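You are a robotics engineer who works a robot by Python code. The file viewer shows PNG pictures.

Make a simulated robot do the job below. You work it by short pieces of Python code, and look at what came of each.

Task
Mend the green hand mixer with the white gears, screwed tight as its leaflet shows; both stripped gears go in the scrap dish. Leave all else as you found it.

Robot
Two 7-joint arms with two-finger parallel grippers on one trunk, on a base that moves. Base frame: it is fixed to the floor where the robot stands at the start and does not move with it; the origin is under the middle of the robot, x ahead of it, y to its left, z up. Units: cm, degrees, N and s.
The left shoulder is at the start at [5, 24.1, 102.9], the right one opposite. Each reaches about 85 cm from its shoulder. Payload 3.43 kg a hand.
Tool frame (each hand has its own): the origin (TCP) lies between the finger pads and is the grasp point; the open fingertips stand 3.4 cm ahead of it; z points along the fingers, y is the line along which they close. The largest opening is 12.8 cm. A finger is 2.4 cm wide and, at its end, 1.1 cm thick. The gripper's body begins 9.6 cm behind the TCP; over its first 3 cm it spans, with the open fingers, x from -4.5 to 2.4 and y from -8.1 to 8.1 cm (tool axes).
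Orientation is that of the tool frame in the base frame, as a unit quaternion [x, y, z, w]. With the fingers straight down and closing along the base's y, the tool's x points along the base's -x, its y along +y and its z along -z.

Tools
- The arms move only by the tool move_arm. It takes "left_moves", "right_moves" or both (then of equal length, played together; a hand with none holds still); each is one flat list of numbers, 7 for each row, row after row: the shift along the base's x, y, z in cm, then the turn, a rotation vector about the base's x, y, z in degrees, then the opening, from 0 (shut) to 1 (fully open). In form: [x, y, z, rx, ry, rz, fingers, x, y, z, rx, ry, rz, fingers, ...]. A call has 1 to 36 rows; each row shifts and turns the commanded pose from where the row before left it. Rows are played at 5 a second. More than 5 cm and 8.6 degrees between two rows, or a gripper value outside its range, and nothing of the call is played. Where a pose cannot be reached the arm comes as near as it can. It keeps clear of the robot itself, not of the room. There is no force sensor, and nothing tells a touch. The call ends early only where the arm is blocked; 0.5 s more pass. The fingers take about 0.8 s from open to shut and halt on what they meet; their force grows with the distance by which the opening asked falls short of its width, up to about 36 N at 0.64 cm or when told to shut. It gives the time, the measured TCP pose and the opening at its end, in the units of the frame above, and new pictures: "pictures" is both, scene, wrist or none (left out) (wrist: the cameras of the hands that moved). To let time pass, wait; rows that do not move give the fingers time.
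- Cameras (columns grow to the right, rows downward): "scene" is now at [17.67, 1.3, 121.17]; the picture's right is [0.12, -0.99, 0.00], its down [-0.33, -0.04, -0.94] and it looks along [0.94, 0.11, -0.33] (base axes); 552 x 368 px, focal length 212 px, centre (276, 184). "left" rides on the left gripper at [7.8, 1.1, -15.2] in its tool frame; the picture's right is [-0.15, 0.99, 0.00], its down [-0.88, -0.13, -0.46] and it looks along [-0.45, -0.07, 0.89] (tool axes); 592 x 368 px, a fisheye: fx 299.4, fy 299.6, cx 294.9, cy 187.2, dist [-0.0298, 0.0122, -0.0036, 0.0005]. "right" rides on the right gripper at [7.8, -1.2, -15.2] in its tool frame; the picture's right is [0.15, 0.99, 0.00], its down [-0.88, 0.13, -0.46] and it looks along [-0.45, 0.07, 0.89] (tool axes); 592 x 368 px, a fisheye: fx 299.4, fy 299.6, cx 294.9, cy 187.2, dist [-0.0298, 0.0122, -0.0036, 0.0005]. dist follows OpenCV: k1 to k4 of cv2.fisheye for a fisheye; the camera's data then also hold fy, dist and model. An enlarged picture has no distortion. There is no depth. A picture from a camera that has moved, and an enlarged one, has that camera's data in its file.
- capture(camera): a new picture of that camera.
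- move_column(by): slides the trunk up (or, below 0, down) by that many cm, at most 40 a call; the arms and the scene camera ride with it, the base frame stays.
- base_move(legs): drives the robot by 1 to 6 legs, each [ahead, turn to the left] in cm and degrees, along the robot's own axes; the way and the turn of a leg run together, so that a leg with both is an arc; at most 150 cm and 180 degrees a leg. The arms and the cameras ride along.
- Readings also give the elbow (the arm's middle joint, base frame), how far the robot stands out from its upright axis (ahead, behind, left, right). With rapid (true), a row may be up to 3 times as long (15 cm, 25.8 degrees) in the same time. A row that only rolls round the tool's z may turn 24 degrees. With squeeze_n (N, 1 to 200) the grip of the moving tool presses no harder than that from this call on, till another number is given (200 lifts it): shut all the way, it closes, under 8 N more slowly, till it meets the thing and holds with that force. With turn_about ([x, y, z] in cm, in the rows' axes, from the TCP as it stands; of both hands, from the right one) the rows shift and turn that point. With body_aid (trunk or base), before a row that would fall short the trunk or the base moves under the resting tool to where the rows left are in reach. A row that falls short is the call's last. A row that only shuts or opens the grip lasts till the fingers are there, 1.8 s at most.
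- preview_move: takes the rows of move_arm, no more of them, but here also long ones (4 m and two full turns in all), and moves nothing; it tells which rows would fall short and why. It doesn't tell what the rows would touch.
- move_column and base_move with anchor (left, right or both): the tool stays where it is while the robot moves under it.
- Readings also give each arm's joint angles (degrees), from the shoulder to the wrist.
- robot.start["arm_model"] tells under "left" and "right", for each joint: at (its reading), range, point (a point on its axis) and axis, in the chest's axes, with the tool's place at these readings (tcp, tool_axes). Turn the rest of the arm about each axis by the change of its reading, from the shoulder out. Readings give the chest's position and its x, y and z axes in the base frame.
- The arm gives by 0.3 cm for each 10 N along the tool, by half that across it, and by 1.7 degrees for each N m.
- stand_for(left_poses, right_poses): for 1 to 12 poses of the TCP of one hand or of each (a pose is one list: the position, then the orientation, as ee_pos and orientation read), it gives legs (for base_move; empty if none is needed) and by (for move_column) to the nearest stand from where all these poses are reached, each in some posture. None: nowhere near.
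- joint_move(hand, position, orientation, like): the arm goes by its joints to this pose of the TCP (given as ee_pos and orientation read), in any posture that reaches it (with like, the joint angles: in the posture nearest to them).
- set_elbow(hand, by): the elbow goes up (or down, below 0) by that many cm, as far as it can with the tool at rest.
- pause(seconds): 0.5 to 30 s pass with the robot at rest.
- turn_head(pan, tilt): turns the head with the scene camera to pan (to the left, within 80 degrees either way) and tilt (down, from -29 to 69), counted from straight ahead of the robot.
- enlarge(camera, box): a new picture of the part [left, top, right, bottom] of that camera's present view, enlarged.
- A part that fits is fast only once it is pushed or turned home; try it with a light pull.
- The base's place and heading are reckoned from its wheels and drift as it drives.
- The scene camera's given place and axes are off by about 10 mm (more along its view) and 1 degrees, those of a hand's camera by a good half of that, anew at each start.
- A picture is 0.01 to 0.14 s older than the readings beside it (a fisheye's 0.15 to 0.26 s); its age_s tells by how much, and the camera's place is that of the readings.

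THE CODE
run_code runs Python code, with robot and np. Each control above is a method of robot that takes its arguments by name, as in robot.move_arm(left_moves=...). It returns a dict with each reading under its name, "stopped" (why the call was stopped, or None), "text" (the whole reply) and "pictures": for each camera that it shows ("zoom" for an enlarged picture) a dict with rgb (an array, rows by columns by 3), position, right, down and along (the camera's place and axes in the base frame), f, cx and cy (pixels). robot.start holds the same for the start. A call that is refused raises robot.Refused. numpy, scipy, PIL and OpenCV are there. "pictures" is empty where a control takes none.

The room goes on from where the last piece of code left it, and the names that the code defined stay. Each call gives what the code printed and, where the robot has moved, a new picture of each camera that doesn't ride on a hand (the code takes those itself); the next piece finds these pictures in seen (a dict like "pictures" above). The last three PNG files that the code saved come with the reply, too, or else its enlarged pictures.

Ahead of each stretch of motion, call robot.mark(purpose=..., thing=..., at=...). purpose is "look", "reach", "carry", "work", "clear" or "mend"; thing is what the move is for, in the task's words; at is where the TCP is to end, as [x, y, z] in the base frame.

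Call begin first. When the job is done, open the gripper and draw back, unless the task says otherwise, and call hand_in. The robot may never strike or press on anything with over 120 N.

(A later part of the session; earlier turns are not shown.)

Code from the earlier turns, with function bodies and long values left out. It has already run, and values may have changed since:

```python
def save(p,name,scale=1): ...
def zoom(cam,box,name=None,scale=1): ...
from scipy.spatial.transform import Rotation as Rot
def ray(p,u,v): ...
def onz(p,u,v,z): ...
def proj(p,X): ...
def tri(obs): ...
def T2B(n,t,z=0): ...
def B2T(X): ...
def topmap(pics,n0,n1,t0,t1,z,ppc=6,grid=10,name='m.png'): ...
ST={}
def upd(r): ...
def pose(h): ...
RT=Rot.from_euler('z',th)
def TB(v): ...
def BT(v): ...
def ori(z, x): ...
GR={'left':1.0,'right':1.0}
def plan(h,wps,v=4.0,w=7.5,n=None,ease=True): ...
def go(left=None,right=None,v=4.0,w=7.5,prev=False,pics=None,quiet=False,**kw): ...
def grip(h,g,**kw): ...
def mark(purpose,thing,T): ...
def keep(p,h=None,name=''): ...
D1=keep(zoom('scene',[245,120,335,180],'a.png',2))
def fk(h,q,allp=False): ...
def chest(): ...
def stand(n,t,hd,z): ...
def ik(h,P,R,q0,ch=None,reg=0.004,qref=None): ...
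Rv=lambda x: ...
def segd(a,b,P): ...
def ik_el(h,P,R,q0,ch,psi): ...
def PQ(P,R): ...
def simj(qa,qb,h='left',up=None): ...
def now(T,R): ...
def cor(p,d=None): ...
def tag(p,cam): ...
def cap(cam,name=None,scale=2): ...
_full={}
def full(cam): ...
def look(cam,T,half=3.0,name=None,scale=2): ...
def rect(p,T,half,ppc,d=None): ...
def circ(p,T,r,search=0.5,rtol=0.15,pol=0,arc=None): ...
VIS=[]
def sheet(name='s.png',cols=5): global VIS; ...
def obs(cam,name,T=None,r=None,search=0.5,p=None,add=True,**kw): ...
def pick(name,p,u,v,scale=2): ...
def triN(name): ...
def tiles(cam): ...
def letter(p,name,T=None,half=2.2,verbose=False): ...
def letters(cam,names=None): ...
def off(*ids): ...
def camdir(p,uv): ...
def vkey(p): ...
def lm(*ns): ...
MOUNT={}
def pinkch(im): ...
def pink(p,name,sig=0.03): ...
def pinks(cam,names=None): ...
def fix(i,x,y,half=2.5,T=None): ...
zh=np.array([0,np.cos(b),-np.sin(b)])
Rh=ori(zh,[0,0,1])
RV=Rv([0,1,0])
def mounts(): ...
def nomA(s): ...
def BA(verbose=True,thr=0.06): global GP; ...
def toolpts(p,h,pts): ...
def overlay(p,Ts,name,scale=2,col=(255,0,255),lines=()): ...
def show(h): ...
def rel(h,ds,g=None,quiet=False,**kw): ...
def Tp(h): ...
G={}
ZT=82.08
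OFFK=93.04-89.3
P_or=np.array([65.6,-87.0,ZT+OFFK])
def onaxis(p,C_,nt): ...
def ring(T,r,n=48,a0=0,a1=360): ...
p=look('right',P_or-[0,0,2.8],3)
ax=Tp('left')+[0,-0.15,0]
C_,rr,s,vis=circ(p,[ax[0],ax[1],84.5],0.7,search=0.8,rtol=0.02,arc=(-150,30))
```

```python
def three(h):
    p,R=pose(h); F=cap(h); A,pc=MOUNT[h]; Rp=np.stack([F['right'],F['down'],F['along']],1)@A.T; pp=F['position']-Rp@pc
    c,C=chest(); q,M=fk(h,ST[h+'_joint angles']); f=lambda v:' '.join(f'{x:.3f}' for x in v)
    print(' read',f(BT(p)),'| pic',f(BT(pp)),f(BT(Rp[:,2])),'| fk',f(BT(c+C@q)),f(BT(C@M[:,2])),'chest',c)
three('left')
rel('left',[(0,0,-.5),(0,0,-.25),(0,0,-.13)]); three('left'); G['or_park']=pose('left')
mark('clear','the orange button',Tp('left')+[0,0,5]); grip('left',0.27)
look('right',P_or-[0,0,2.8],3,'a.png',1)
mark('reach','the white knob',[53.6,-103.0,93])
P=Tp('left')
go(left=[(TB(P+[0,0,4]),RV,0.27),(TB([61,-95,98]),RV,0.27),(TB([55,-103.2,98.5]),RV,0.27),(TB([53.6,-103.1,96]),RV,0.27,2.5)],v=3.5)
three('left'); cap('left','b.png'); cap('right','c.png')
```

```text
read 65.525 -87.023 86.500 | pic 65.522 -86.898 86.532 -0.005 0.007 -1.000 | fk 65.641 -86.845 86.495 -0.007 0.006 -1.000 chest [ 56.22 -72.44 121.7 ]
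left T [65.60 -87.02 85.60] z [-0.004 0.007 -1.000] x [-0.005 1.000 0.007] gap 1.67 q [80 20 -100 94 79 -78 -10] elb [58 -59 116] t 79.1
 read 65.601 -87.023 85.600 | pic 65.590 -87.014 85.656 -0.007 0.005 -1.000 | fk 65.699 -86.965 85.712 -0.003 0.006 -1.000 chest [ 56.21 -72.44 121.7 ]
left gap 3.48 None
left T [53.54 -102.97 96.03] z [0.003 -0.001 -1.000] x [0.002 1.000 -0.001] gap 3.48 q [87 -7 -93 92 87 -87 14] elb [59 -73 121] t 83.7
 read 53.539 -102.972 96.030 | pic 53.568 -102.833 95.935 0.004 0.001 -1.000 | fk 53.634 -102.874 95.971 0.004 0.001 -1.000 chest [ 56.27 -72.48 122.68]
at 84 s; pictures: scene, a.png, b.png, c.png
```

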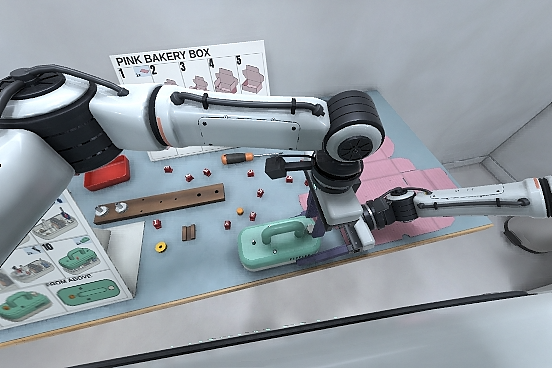

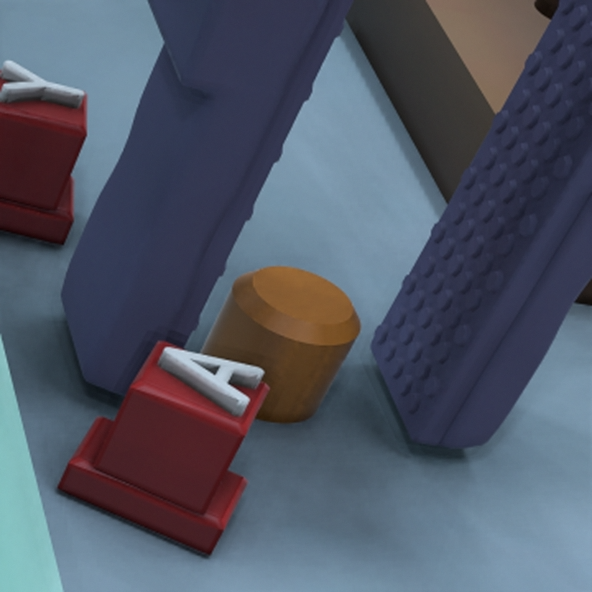

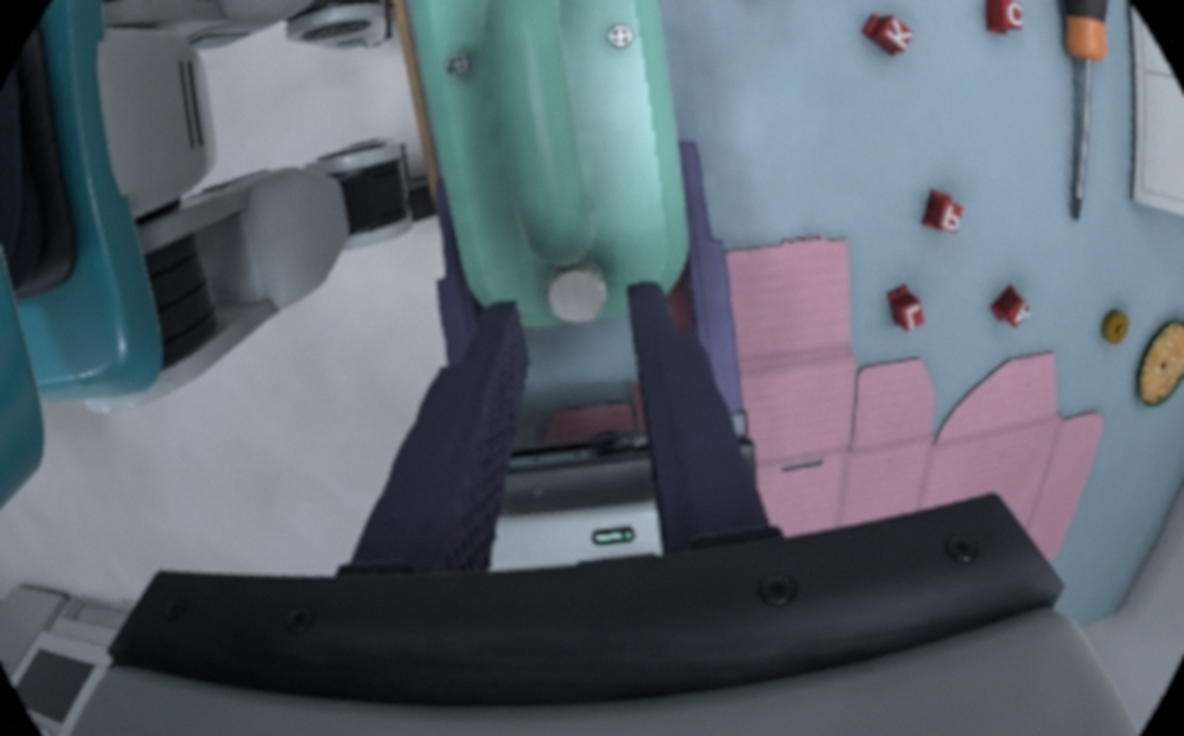

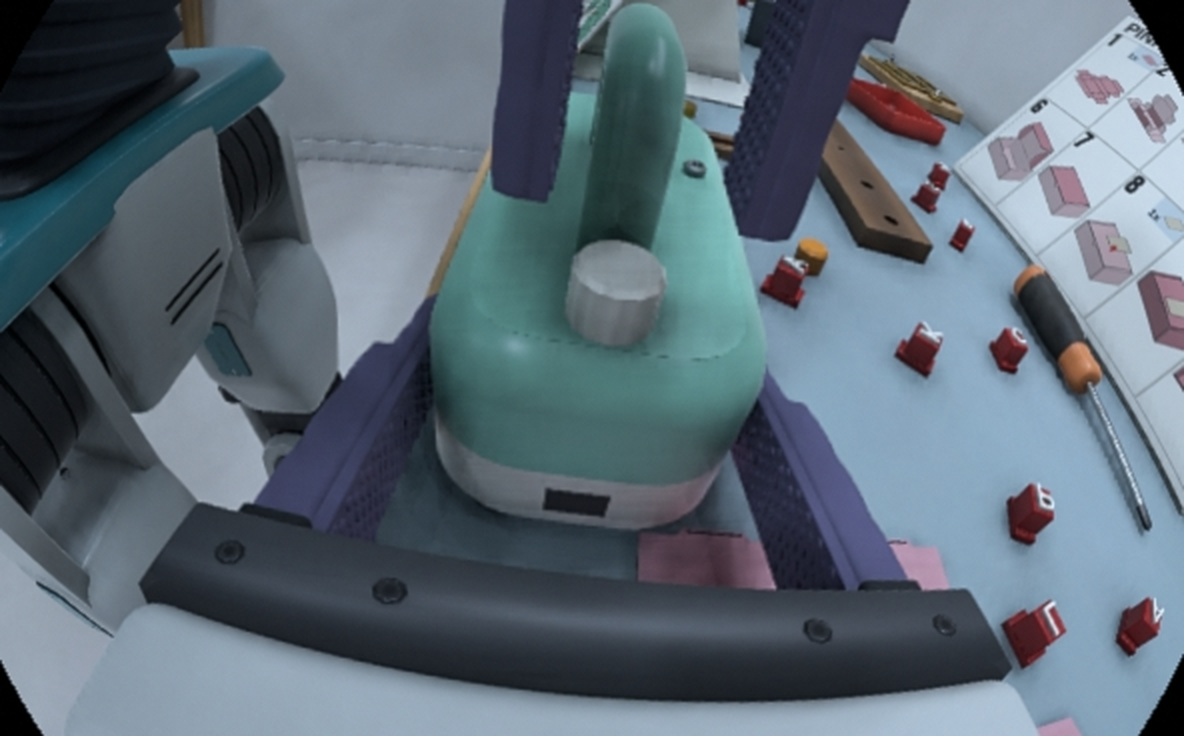

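```python
_fz={}
def pose(h):
    k=(h,ST['time_s'])
    if k not in _fz:
        p,R=np.array(ST[h+'_ee_pos'],float),Rot.from_quat(ST[h+'_orientation'])
        F=robot.capture(camera=h)['pictures'][h]; A,pc=MOUNT[h]; Rp=Rot.from_matrix(np.stack([F['right'],F['down'],F['along']],1)@A.T)
        c,C=chest(); q,M=fk(h,ST[h+'_joint angles'])
        Rm=Rot.concatenate([R,Rp,Rot.from_matrix(C@M)]).mean(); pp=F['position']-Rm.apply(pc)
        FKB[h].append((c+C@q,c+C@q-(p+pp)/2,Rm)); W=np.array([np.exp(-np.linalg.norm(a-p)/25-(r_*Rm.inv()).magnitude()/2) for a,b,r_ in FKB[h]])
        bias=(W[:,None]*np.array([b for a,b,r_ in FKB[h]])).sum(0)/W.sum()
        _fz[k]=((p+pp+c+C@q-bias)/3,Rm)
    return _fz[k][0].copy(),_fz[k][1]
FKB={'left':[],'right':[]}
def tag(p,cam):
    p=dict(p); p['cam']=cam; p['time']=ST['time_s']
    p['st']={k:(np.array(v) if isinstance(v,list) else v) for k,v in ST.items()}
    for h in('left','right'):
        P,R=pose(h); p['st'][h+'_ee_pos']=P; p['st'][h+'_orientation']=R.as_quat()
    if cam!='scene':
        P,R=pose(cam); A,pc=MOUNT[cam]; B=R.as_matrix()@A
        A0=np.stack([p['right'],p['down'],p['along']],1)
        if np.abs(A0-B).max()>0.02: print('zoom axes differ!')
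        p['position']=P+R.apply(pc); p['right'],p['down'],p['along']=B.T
    return p
_full.clear()
for n in('wh3','sn3','sf3'): obs('left',n,r=0.95 if n=='wh3' else 0.285,rtol=0.06,search=0.3)
obs('scene','oh3',r=0.45,search=0.3,rtol=0.1,arc=(20,160))
letters('left',['K','P','L','A2','C']); sheet('b.png')
look('scene',[53.6,-89.5,89.5],2,'a.png',1)
BA(); lm('wh3','sn3','sf3','or3','oh3')
```

```text
108 left wh3 [  53.53 -102.76   90.68] r 0.982 s 2.8
109 left sn3 [ 50.64 -93.74  89.46] r 0.286 s 3.79
110 left sf3 [ 56.42 -93.74  89.46] r 0.288 s 5.63
111 scene oh3 [ 53.66 -89.55  89.05] r 0.459 s 5.65
left [ 0.47  0.08  0.42 -0.54 -0.17  0.02] +- [0.02 0.06 0.08 0.11 0.07 0.06]
right [-0.06 -0.19 -0.52  0.62  0.34 -0.6 ] +- [0.02 0.06 0.08 0.1  0.08 0.07]
scene [-0.18 -0.29 -0.82 -0.36  0.31  0.44] +- [0.16 0.14 0.15 0.13 0.16 0.08]
GP [  2.33   2.89   5.26 -10.63] gres 0.8 rms 0.016 view noise [0.04 0.02 0.01 0.01 0.03 0.01] big: []
wh3 [  53.62 -102.83   90.65] +- [0.03 0.06 0.06]
sn3 [ 50.7  -93.77  89.42] +- [0.03 0.05 0.06]
sf3 [ 56.52 -93.77  89.44] +- [0.03 0.05 0.06]
or3 [ 53.66 -89.34  91.51] +- [0.06 0.22 0.59]
oh3 [ 53.68 -89.58  89.01] +- [0.05 0.07 0.17]
at 84 s; pictures: b.png, a.png
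```

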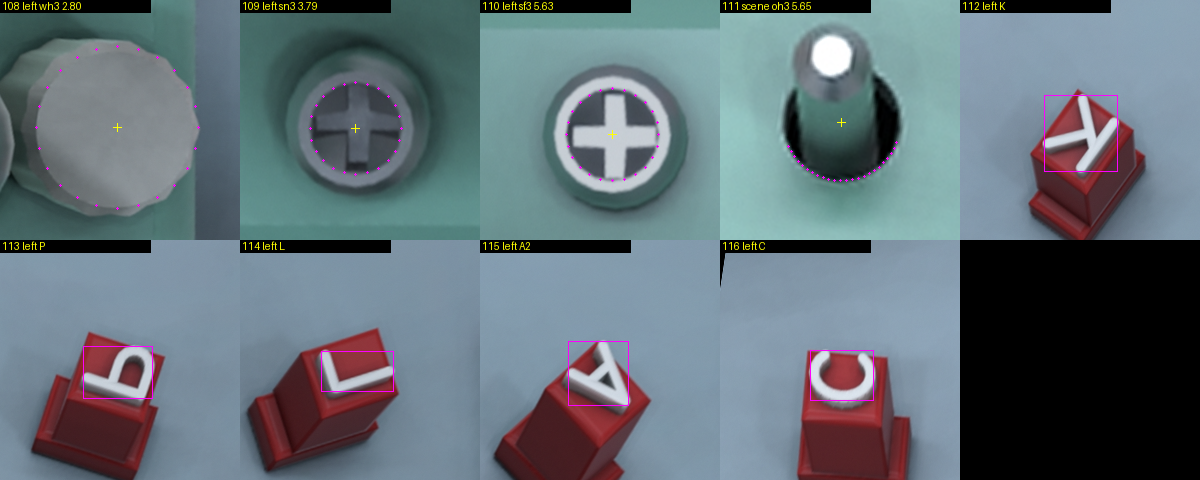

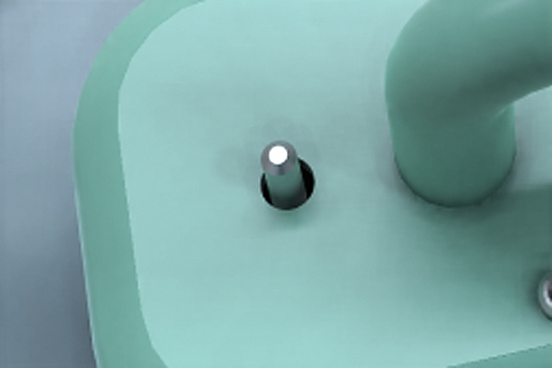

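```python
go(left=[(TB([53.62,-102.93,92.75]),RV,0.27)],v=1.8)
grip('left',0.0); show('left'); G['wh']=pose('left')
PW=look('right',[53.6,-102.8,90],3,'a.png',1)
mark('work','pull off the white knob',[53.6,-102.9,95.6])
rel('left',[(0,0,.3),(0,0,.4),(0,0,.6),(0,0,.8),(0,0,.7)]); show('right')
look('right',[53.6,-102.8,91],3,'c.png',2)
```

```text
left T [53.68 -103.07 92.72] z [0.001 0.001 -1.000] x [0.001 1.000 0.001] gap 3.48 q [84 -8 -96 91 84 -85 13] elb [58 -74 119] t 84.7
left gap 2.1 None
left T [53.67 -103.07 92.71] z [0.001 0.001 -1.000] x [0.001 1.000 0.001] gap 2.1 q [84 -8 -96 91 84 -85 13] elb [58 -74 119] t 85.4
left T [53.69 -103.13 95.60] z [0.001 0.000 -1.000] x [0.002 1.000 0.000] gap 2.1 q [89 -8 -93 92 89 -87 14] elb [59 -73 121] t 86.9
right T [53.66 -101.83 85.34] z [0.001 0.945 -0.327] x [-0.001 0.327 0.945] gap 9.17 q [66 60 -118 102 -4 39 -134] elb [39 -140 114] t 86.9
at 87 s; pictures: scene, a.png, c.png
```

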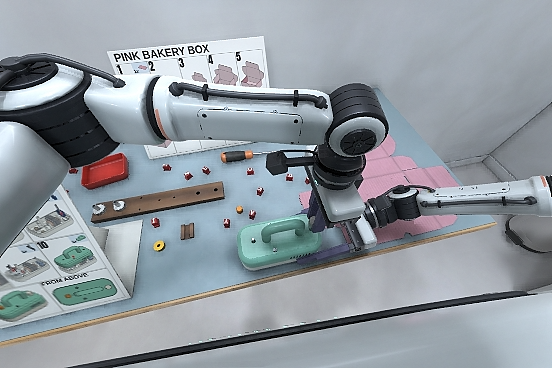

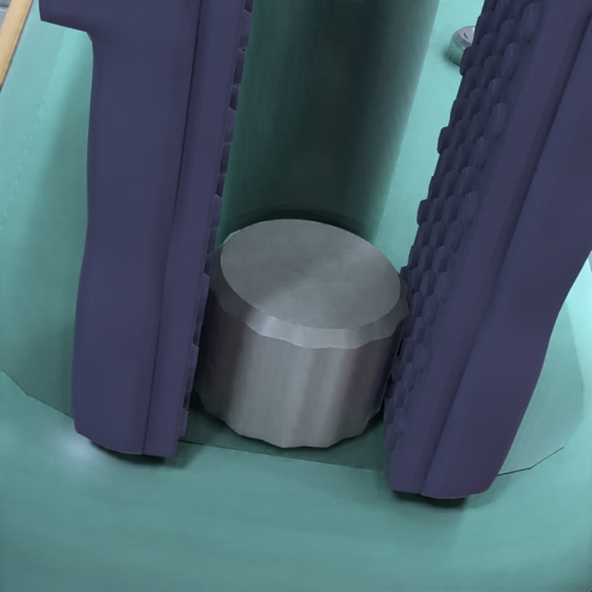

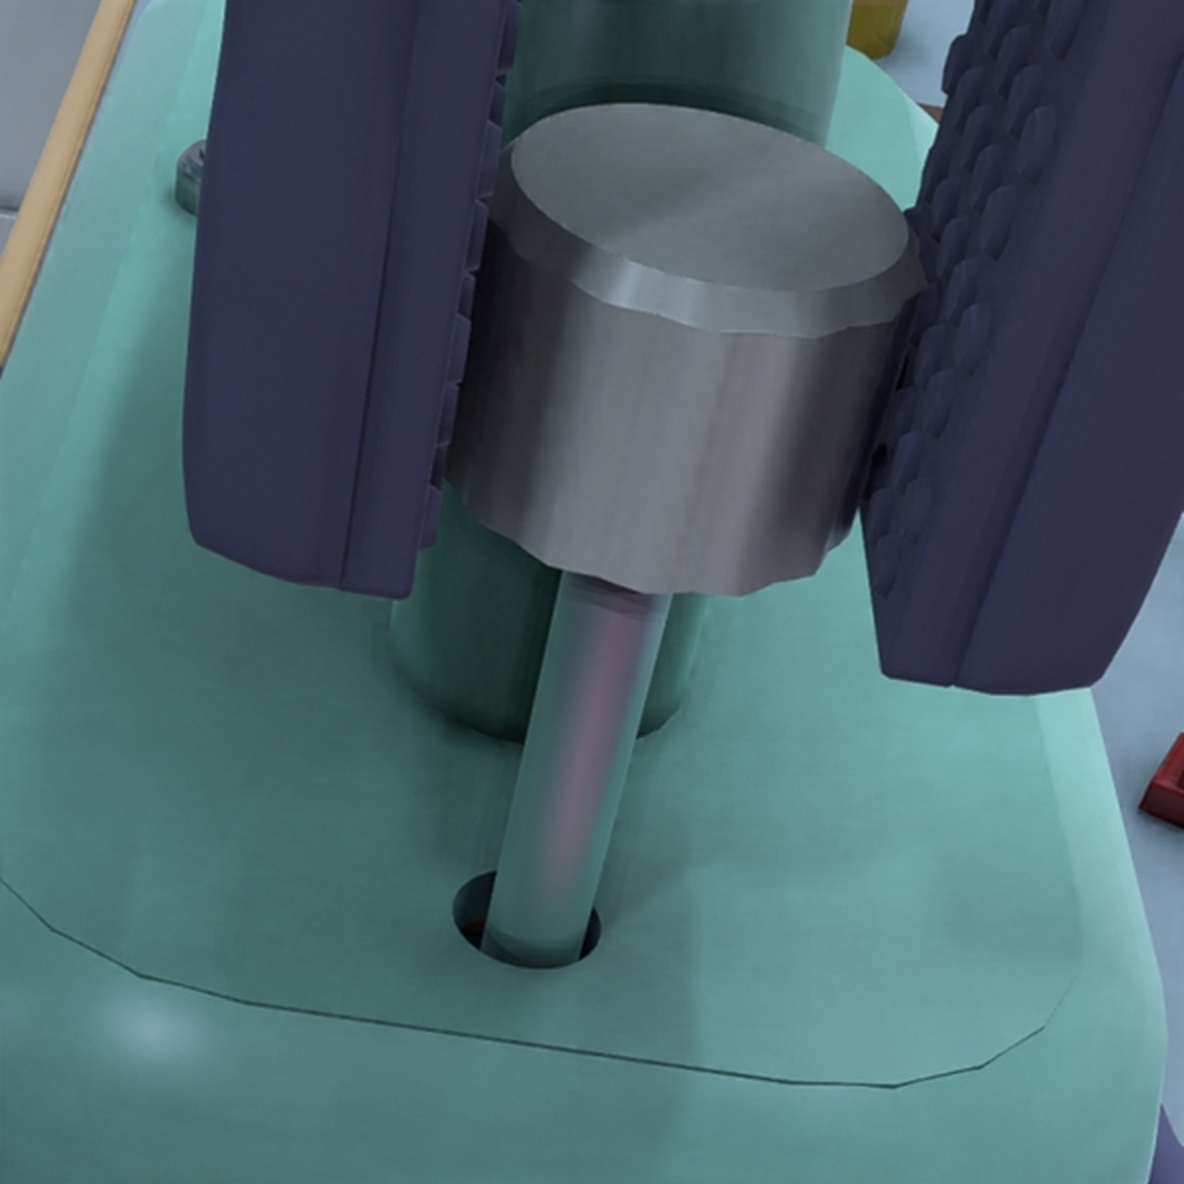

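```python
rel('left',[(-0.04,0.05,.3),(0,0,.3),(0,0,.3),(0,0,.3),(0,0,0)]); show('right')
look('right',[53.6,-102.8,91.5],3.2,'c.png',2)
```

```text
left T [53.63 -103.00 96.87] z [0.002 0.001 -1.000] x [0.001 1.000 0.001] gap 2.1 q [90 -8 -92 92 90 -88 14] elb [59 -73 122] t 88.5
right T [53.61 -101.89 85.33] z [0.001 0.945 -0.327] x [-0.001 0.327 0.945] gap 9.17 q [66 60 -118 102 -4 39 -134] elb [39 -140 114] t 88.5
at 89 s; pictures: scene, c.png
```

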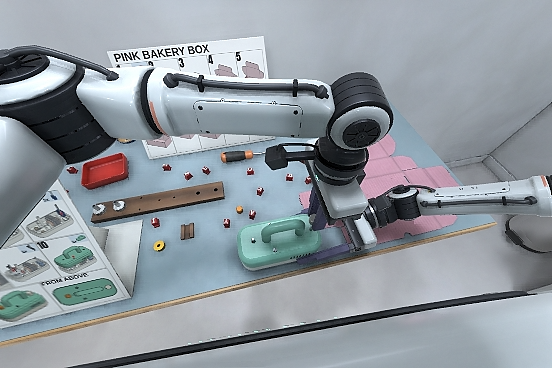

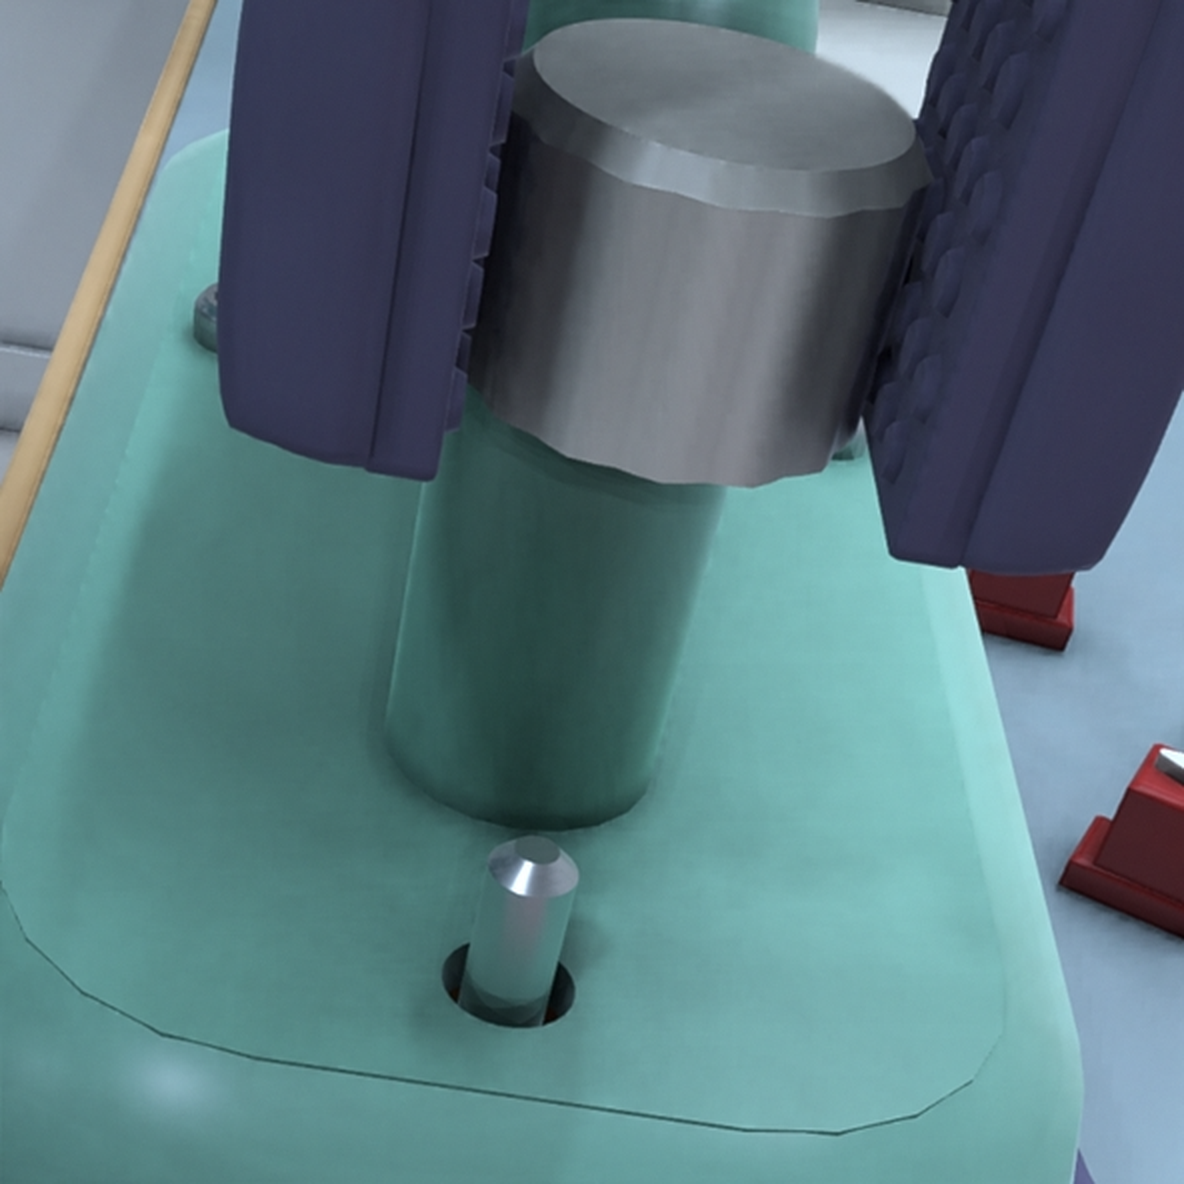

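```python
p=look('right',[53.62,-102.83,90],2)
C_,rr,s,vis=circ(p,[53.62,-102.83,90.2],0.14,search=0.4,rtol=0.2); print('shaft top',onaxis(p,C_,[53.62,-102.83]),rr); VIS.append(('top',vis))
C_,rr,s,vis=circ(p,[53.62,-102.83,89.0],0.46,search=0.3,rtol=0.05,arc=(-100,100)); print('hole',onaxis(p,C_,[53.62,-102.83]),rr); VIS.append(('hole',vis))
C_,rr,s,vis=circ(PW,[53.65,-102.83,89.15],1.06,search=0.3,rtol=0.02,arc=(-60,60)); print('knob rim',onaxis(PW,C_,[53.65,-102.83]),rr); VIS.append(('rim',vis))
sheet('b.png')
P_wh=np.array([65.3,-98.6,85.66])
mark('carry','the white knob',P_wh)
go(left=[(TB([56.5,-103,96.5]),RV,0),(TB([63.5,-99.8,92.5]),RV,0),(TB(P_wh+[0,0,2.2]),RV,0),(TB(P_wh+[0,0,0.5]),RV,0,1.5),(TB(P_wh+[0,0,0.05]),RV,0,0.5)],v=3.5)
look('right',P_wh-[0,0,2.8],3,'a.png',1)
```

```text
shaft top (array([  53.64, -102.83,   90.09]), np.float64(0.020931771668343827)) 0.14667829042535116
hole (array([  53.65, -102.83,   88.95]), np.float64(0.034719113635959344)) 0.4555058588973673
knob rim (array([  53.7 , -102.84,   89.09]), np.float64(0.05425603890630813)) 1.0603954708328318
left T [65.33 -98.60 85.68] z [0.001 0.002 -1.000] x [0.001 1.000 0.002] gap 2.1 q [79 -1 -100 74 82 -78 -9] elb [59 -70 116] t 90.4
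at 92 s; pictures: scene, b.png, a.png
```

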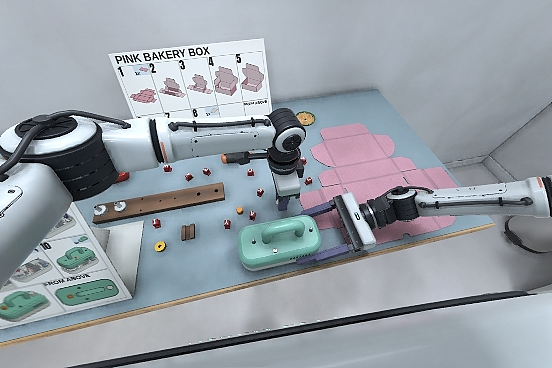

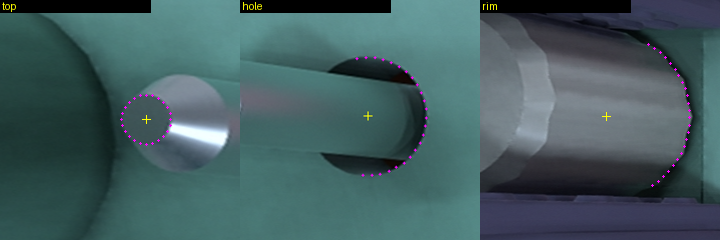

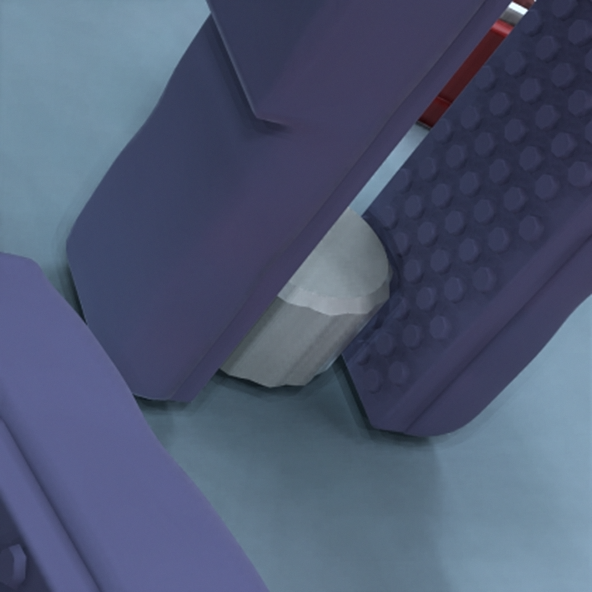

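```python
G['wh_park']=pose('left')
DR=look('right',[84,-93,83.7],11,'a.png',2)
DL=look('left',[84,-96,83.7],10,'b.png',2)
print(D1.keys())
```

```text
dict_keys(['position', 'right', 'down', 'along', 'f', 'cx', 'cy', 'age_s', 'rgb', 'st', 'name'])
at 92 s; pictures: a.png, b.png
```

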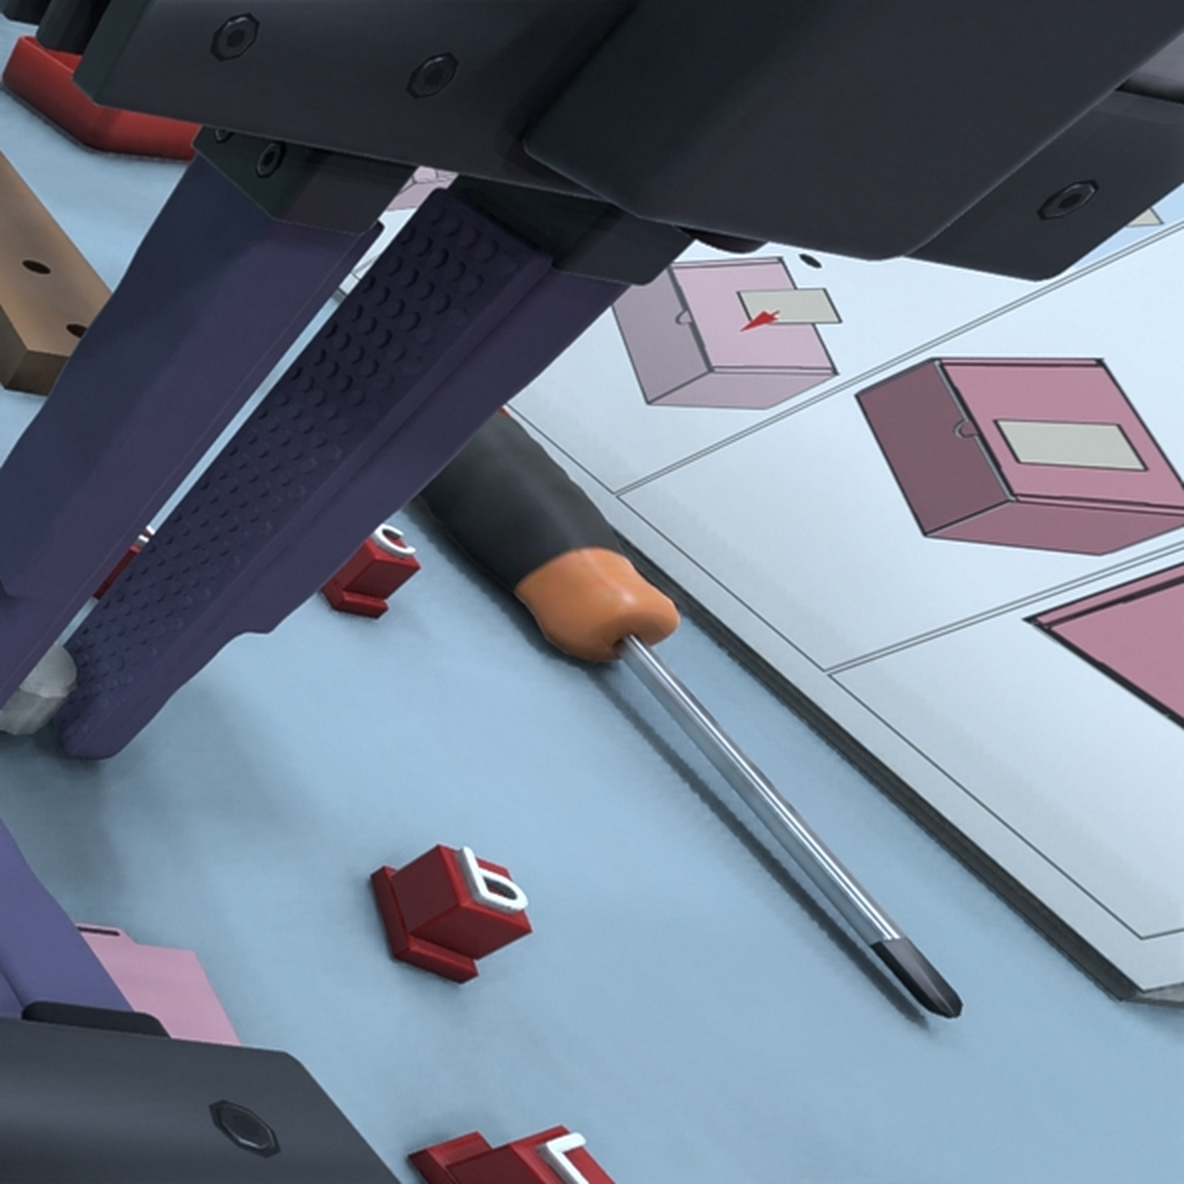

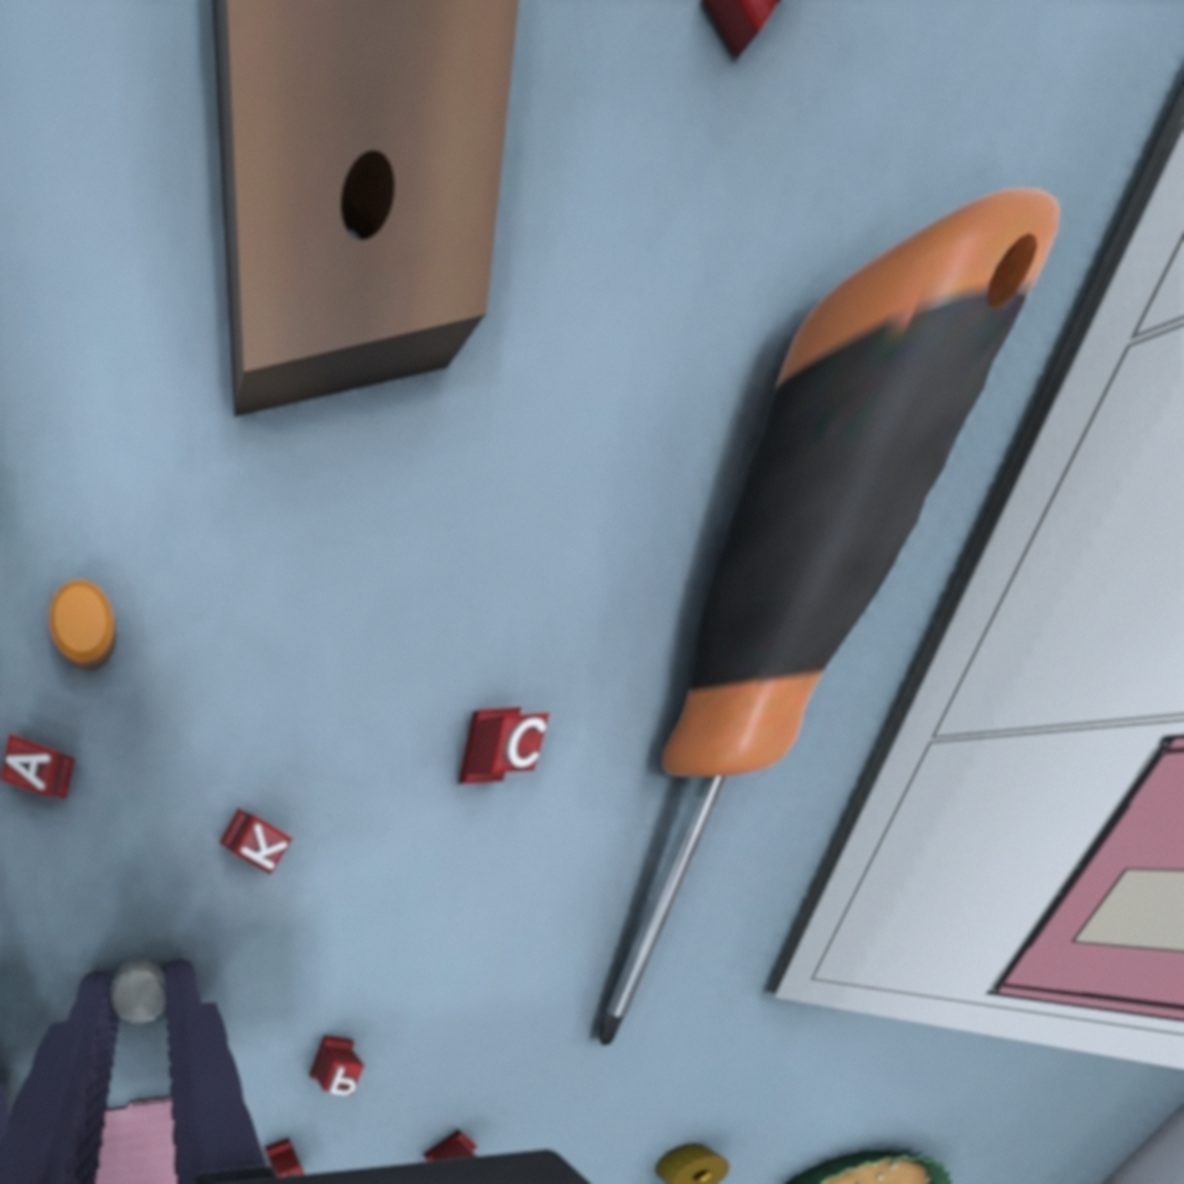

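```python
D1['cam']='scene'
def triP(*a):
    X,e=tri([(cor(p),u/2-.25,v/2-.25) for p,u,v in a]); return BT(X),e
tip=triP((DR,953,1014),(DL,605,1043));print('tip',tip)
print('band',triP((DR,888,943),(DL,613,1018)))
print('root',triP((DR,624,641),(DL,717,772)))
print('D1',triP((DR,953,1014),(DL,605,1043),(D1,878,281)),triP((DR,624,641),(DL,717,772),(D1,527,304)))
print('leaflet corner',triP((DR,1128,995),(DL,776,995)))
# scene camera's view of the handle
DS=look('scene',[84,-88,83.7],7,'a.png',2)
```

```text
tip (array([  84.65, -103.93,   82.4 ]), [0.02, 0.02])
band (array([  84.33, -102.51,   82.66]), [0.06, 0.06])
root (array([ 84.88, -93.61,  82.91]), [0.04, 0.04])
D1 (array([  84.57, -103.98,   82.45]), [0.05, 0.09, 0.12]) (array([ 84.75, -93.73,  83.04]), [0.11, 0.12, 0.17])
leaflet corner (array([  91.09, -102.68,   82.14]), [0.12, 0.12])
at 92 s; pictures: a.png
```

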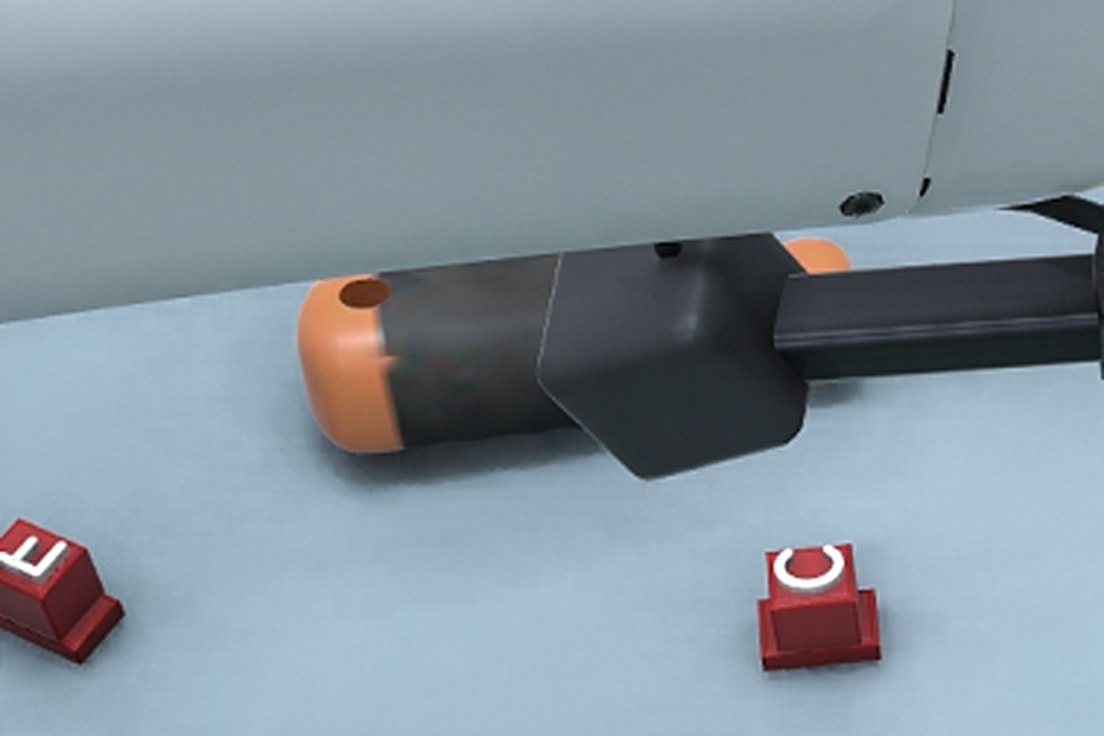

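```python
dtip=np.array([84.55,-103.95,82.45]); dax=np.array([0.024,0.998,0.06]); dax/=np.linalg.norm(dax)
coll=dtip+dax*12.15; print(coll)
a=np.radians(10); zd=np.array([np.sin(a),0,-np.cos(a)]); zd-=dax*(zd@dax); zd/=np.linalg.norm(zd); Rd=ori(zd,dax)
PICK=coll-zd*(3.4-0.45); print(PICK,zd)
P=Tp('left'); H=Tp('right')
wl=[(TB(P+[0,0,4]),RV,0.27),(TB([62,-92,104]),RV,0.35),(TB([59,-86,117]),RV,0.45)]
wr=[(TB(H-zh*5+[0,0,1]),Rh,0.88,3),(TB([62,-112,98]),Rot.concatenate([Rh,Rd]).mean([0.65,0.35]),0.6),(TB([78,-98,98]),Rd,0.34),(TB(PICK-zd*5.5),Rd,0.34,3)]
r=go(left=wl,right=wr,prev=True); r2=go(right=wr+[(TB(PICK),Rd,0.34)],prev=True)
if 'every row is in reach' in r['text']:
    mark('clear','the white knob and the housing',P+[0,0,4])
    upd(robot.move_arm(left_moves=[0]*6+[0.27],right_moves=[0]*6+[0.86])); GR.update(left=0.27,right=0.86)
    mark('reach','the screwdriver',PICK)
    go(left=wl,right=wr)
    DR2=look('right',coll+dax*-1,11,'a.png',2)
    DS2=look('scene',coll,11,'b.png',2)
```

```text
[ 84.84 -91.83  83.18]
[ 84.32 -91.99  86.08] [ 0.18  0.05 -0.98]
17 rows every row is in reach
19 rows right hand would fall short: row 12, 13, 14, 15, 16, 17, 18 (row 12: the arm would meet the other arm; short by 0.7 cm and 1.0 degrees; another posture of the arm reaches the last pose; with body_aid the robot looks for a place from which the rows are in reach)
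left T [59.01 -86.00 116.87] z [-0.005 -0.003 -1.000] x [-0.000 1.000 -0.003] gap 5.81 q [111 23 -80 104 114 -102 -1] elb [57 -57 133] t 96.1
right T [83.18 -92.35 91.62] z [0.178 0.051 -0.983] x [0.028 0.998 0.057] gap 4.39 q [96 -6 -126 47 -64 60 -45] elb [56 -111 125] t 96.1
at 96 s; pictures: scene, a.png, b.png
```

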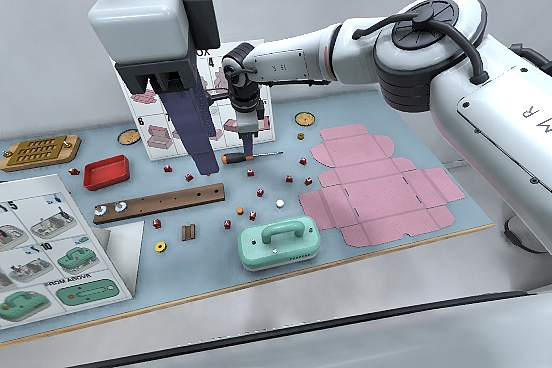

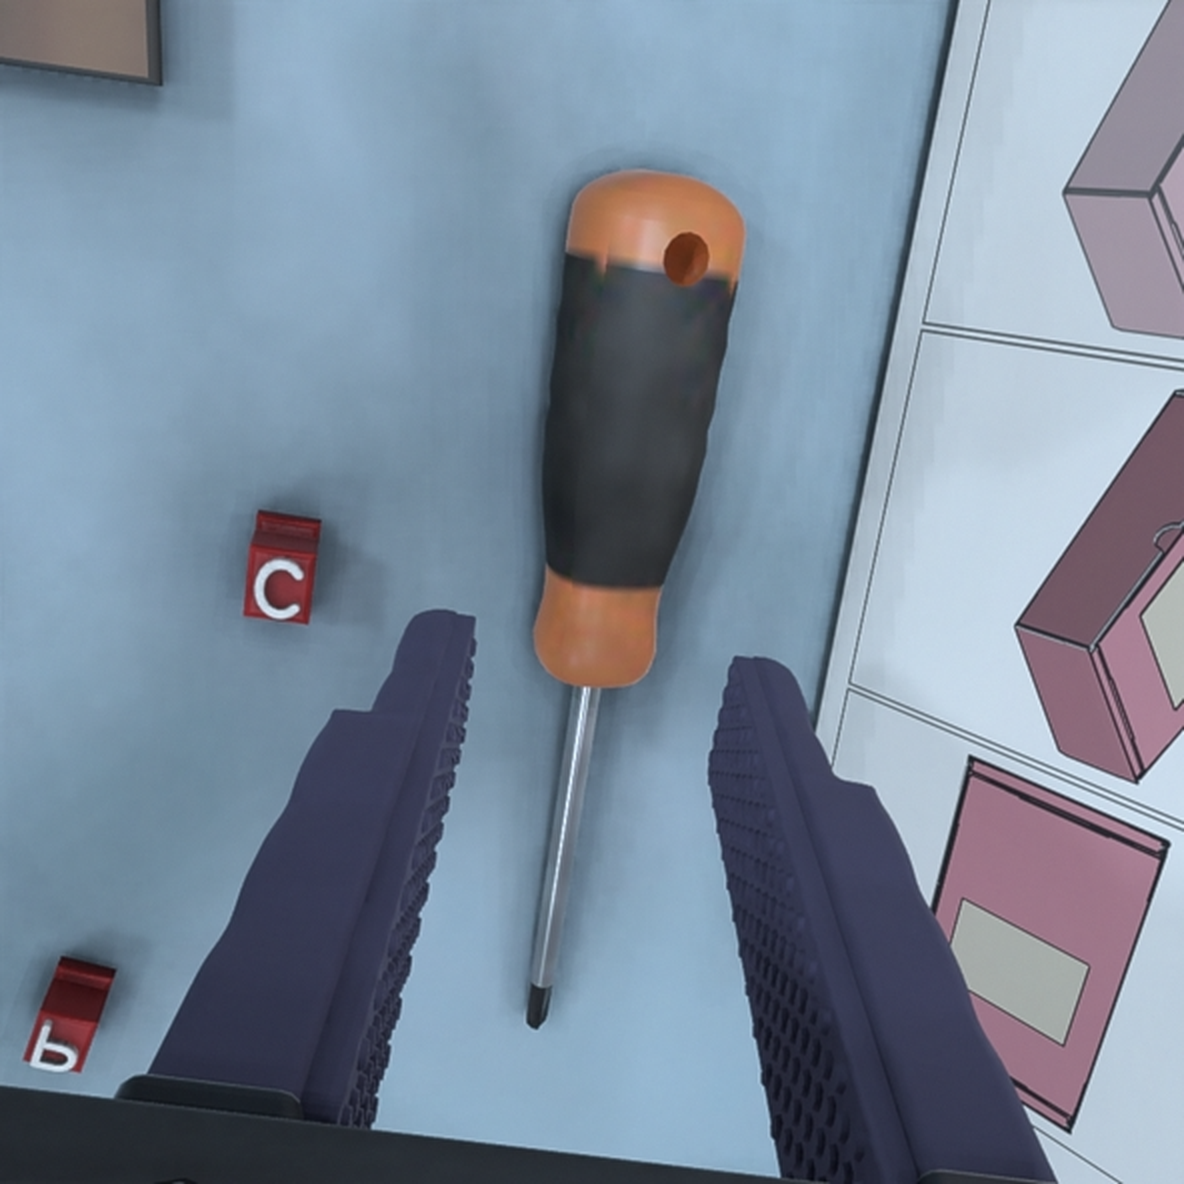

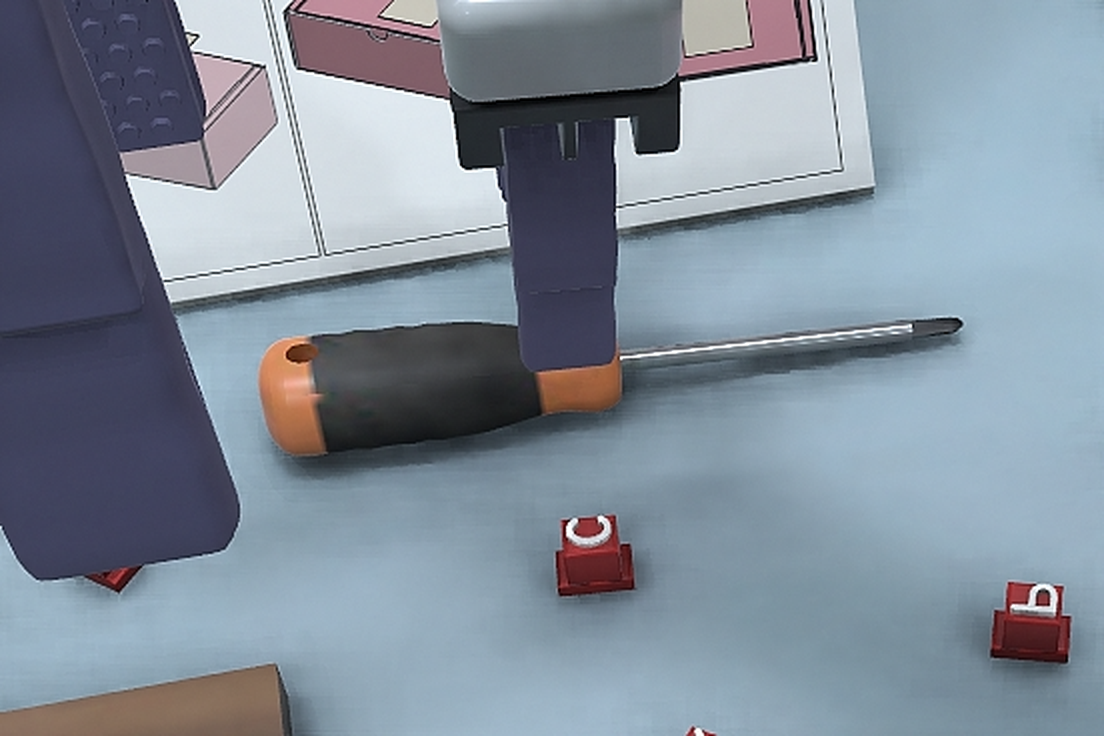

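```python
def axisfit(views):
    Ns=[];ds=[]
    for p,a,b in views:
        o,d1=ray(cor(p),a[0]/2-.25,a[1]/2-.25); _,d2=ray(cor(p),b[0]/2-.25,b[1]/2-.25); n=np.cross(d1,d2); n/=np.linalg.norm(n); Ns.append(BT(n)); ds.append(n@o)
    Ns=np.array(Ns);ds=np.array(ds); d=np.linalg.svd(Ns)[2][-1]; return Ns,ds,d
Ns,ds,_=axisfit([(DR2,(589,690),(541,985)),(DS2,(622,356),(912,328)),(DR,(630,645),(888,943)),(DL,(716,779),(613,1018))])
AX=[]
for t in(-103.95,-93.7):
    x,res,*_=np.linalg.lstsq(Ns[:,[0,2]],ds-Ns[:,1]*t,rcond=None); AX.append(np.array([x[0],t,x[1]])); print(AX[-1],Ns@AX[-1]-ds)
print(triP((DR2,535,1028),(DS2,963,324),(DR,953,1014)))
dax=(AX[1]-AX[0])/np.linalg.norm(AX[1]-AX[0]); dtip=AX[0]; print(dax)
def off_axis(p,u,v):
    o,d=ray(cor(p),u/2-.25,v/2-.25); o=BT(o);d=BT(d); n=np.cross(d,dax); n/=np.linalg.norm(n)
    s=np.linalg.lstsq(np.stack([dax,-d],1),o-dtip,rcond=None)[0][0]; return round(s,1),round((o-dtip)@n,2),round(np.degrees(np.arctan2(n[2],n[0])))
for nm,p,uvs in(('top',DR2,[(535,635),(657,640),(546,570),(665,585),(543,470),(704,460),(550,400),(718,390),(566,250),(744,250),(640,170)]),
   ('scene',DS2,[(600,410),(545,413),(440,323),(450,439),(315,336),(322,455),(260,385)]),('DR',DR,[(560,655),(672,600),(517,592),(625,555)]),('DL',DL,[(665,760),(797,745),(690,690),(822,673),(720,560),(900,550),(779,385),(1027,295)])):
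    print(nm,[off_axis(p,*x) for x in uvs])
```

```text
[  84.74 -103.95   82.29] [-0.01  0.06 -0.   -0.05]
[ 84.97 -93.7   82.93] [-0.05  0.11 -0.06 -0.01]
(array([  84.64, -103.99,   82.47]), [0.11, 0.02, 0.1])
[0.02 1.   0.06]
top [(np.float64(10.8), np.float64(-1.44), 10), (np.float64(11.2), np.float64(1.27), 17), (np.float64(12.4), np.float64(-1.4), 10), (np.float64(12.5), np.float64(1.22), 17), (np.float64(14.5), np.float64(-1.76), 10), (np.float64(15.3), np.float64(1.53), 17), (np.float64(16.0), np.float64(-1.8), 9), (np.float64(16.7), np.float64(1.53), 17), (np.float64(18.8), np.float64(-1.88), 9), (np.float64(19.3), np.float64(1.5), 17), (np.float64(20.4), np.float64(-0.71), 12)]
scene [(np.float64(11.0), np.float64(-1.38), 42), (np.float64(12.6), np.float64(-1.3), 42), (np.float64(15.3), np.float64(1.57), 44), (np.float64(15.4), np.float64(-1.76), 41), (np.float64(18.8), np.float64(1.55), 44), (np.float64(19.1), np.float64(-1.83), 41), (np.float64(20.5), np.float64(0.32), 43)]
DR [(np.float64(10.7), np.float64(-1.39), 61), (np.float64(11.0), np.float64(1.23), 65), (np.float64(13.1), np.float64(-1.27), 61), (np.float64(12.9), np.float64(1.15), 65)]
DL [(np.float64(10.8), np.float64(-1.39), 43), (np.float64(11.0), np.float64(1.35), 49), (np.float64(12.7), np.float64(-1.41), 43), (np.float64(12.7), np.float64(1.17), 49), (np.float64(15.8), np.float64(-1.78), 42), (np.float64(15.2), np.float64(1.48), 49), (np.float64(19.1), np.float64(-1.84), 42), (np.float64(19.0), np.float64(1.5), 49)]
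at 96 s; pictures: none, as the robot has not moved
```

```python
a=np.radians(6); zd=np.array([np.sin(a),0,-np.cos(a)]); zd-=dax*(zd@dax); zd/=np.linalg.norm(zd); Rd=ori(zd,dax)
coll=dtip+dax*11.95+[-0.06,0,0.05]; tipmid=coll+zd*((coll[2]-82.52)/-zd[2]); PICK=tipmid-3.4*zd; print(coll,PICK)
r=go(right=[(TB(PICK-zd*1.5),Rd,0.29),(TB(PICK),Rd,0.29,1)],v=2.5)
look('scene',coll,5,'b.png',1)
grip('right',0.0); show('right'); G['drv_pick']=pose('right')
DR3=look('right',coll+dax*-1,11,'a.png',2)
```

```text
[ 84.95 -92.03  83.09] [ 84.65 -92.2   85.89]
right T [84.50 -92.29 86.94] z [0.103 0.063 -0.993] x [0.023 0.998 0.066] gap 3.66 q [80 -19 -122 10 -61 69 -65] elb [54 -104 117] t 97.4
right gap 2.5 None
right T [84.55 -92.29 86.96] z [0.103 0.063 -0.993] x [0.024 0.998 0.066] gap 2.5 q [82 -18 -127 12 -56 69 -64] elb [55 -104 117] t 98.3
at 98 s; pictures: scene, b.png, a.png
```

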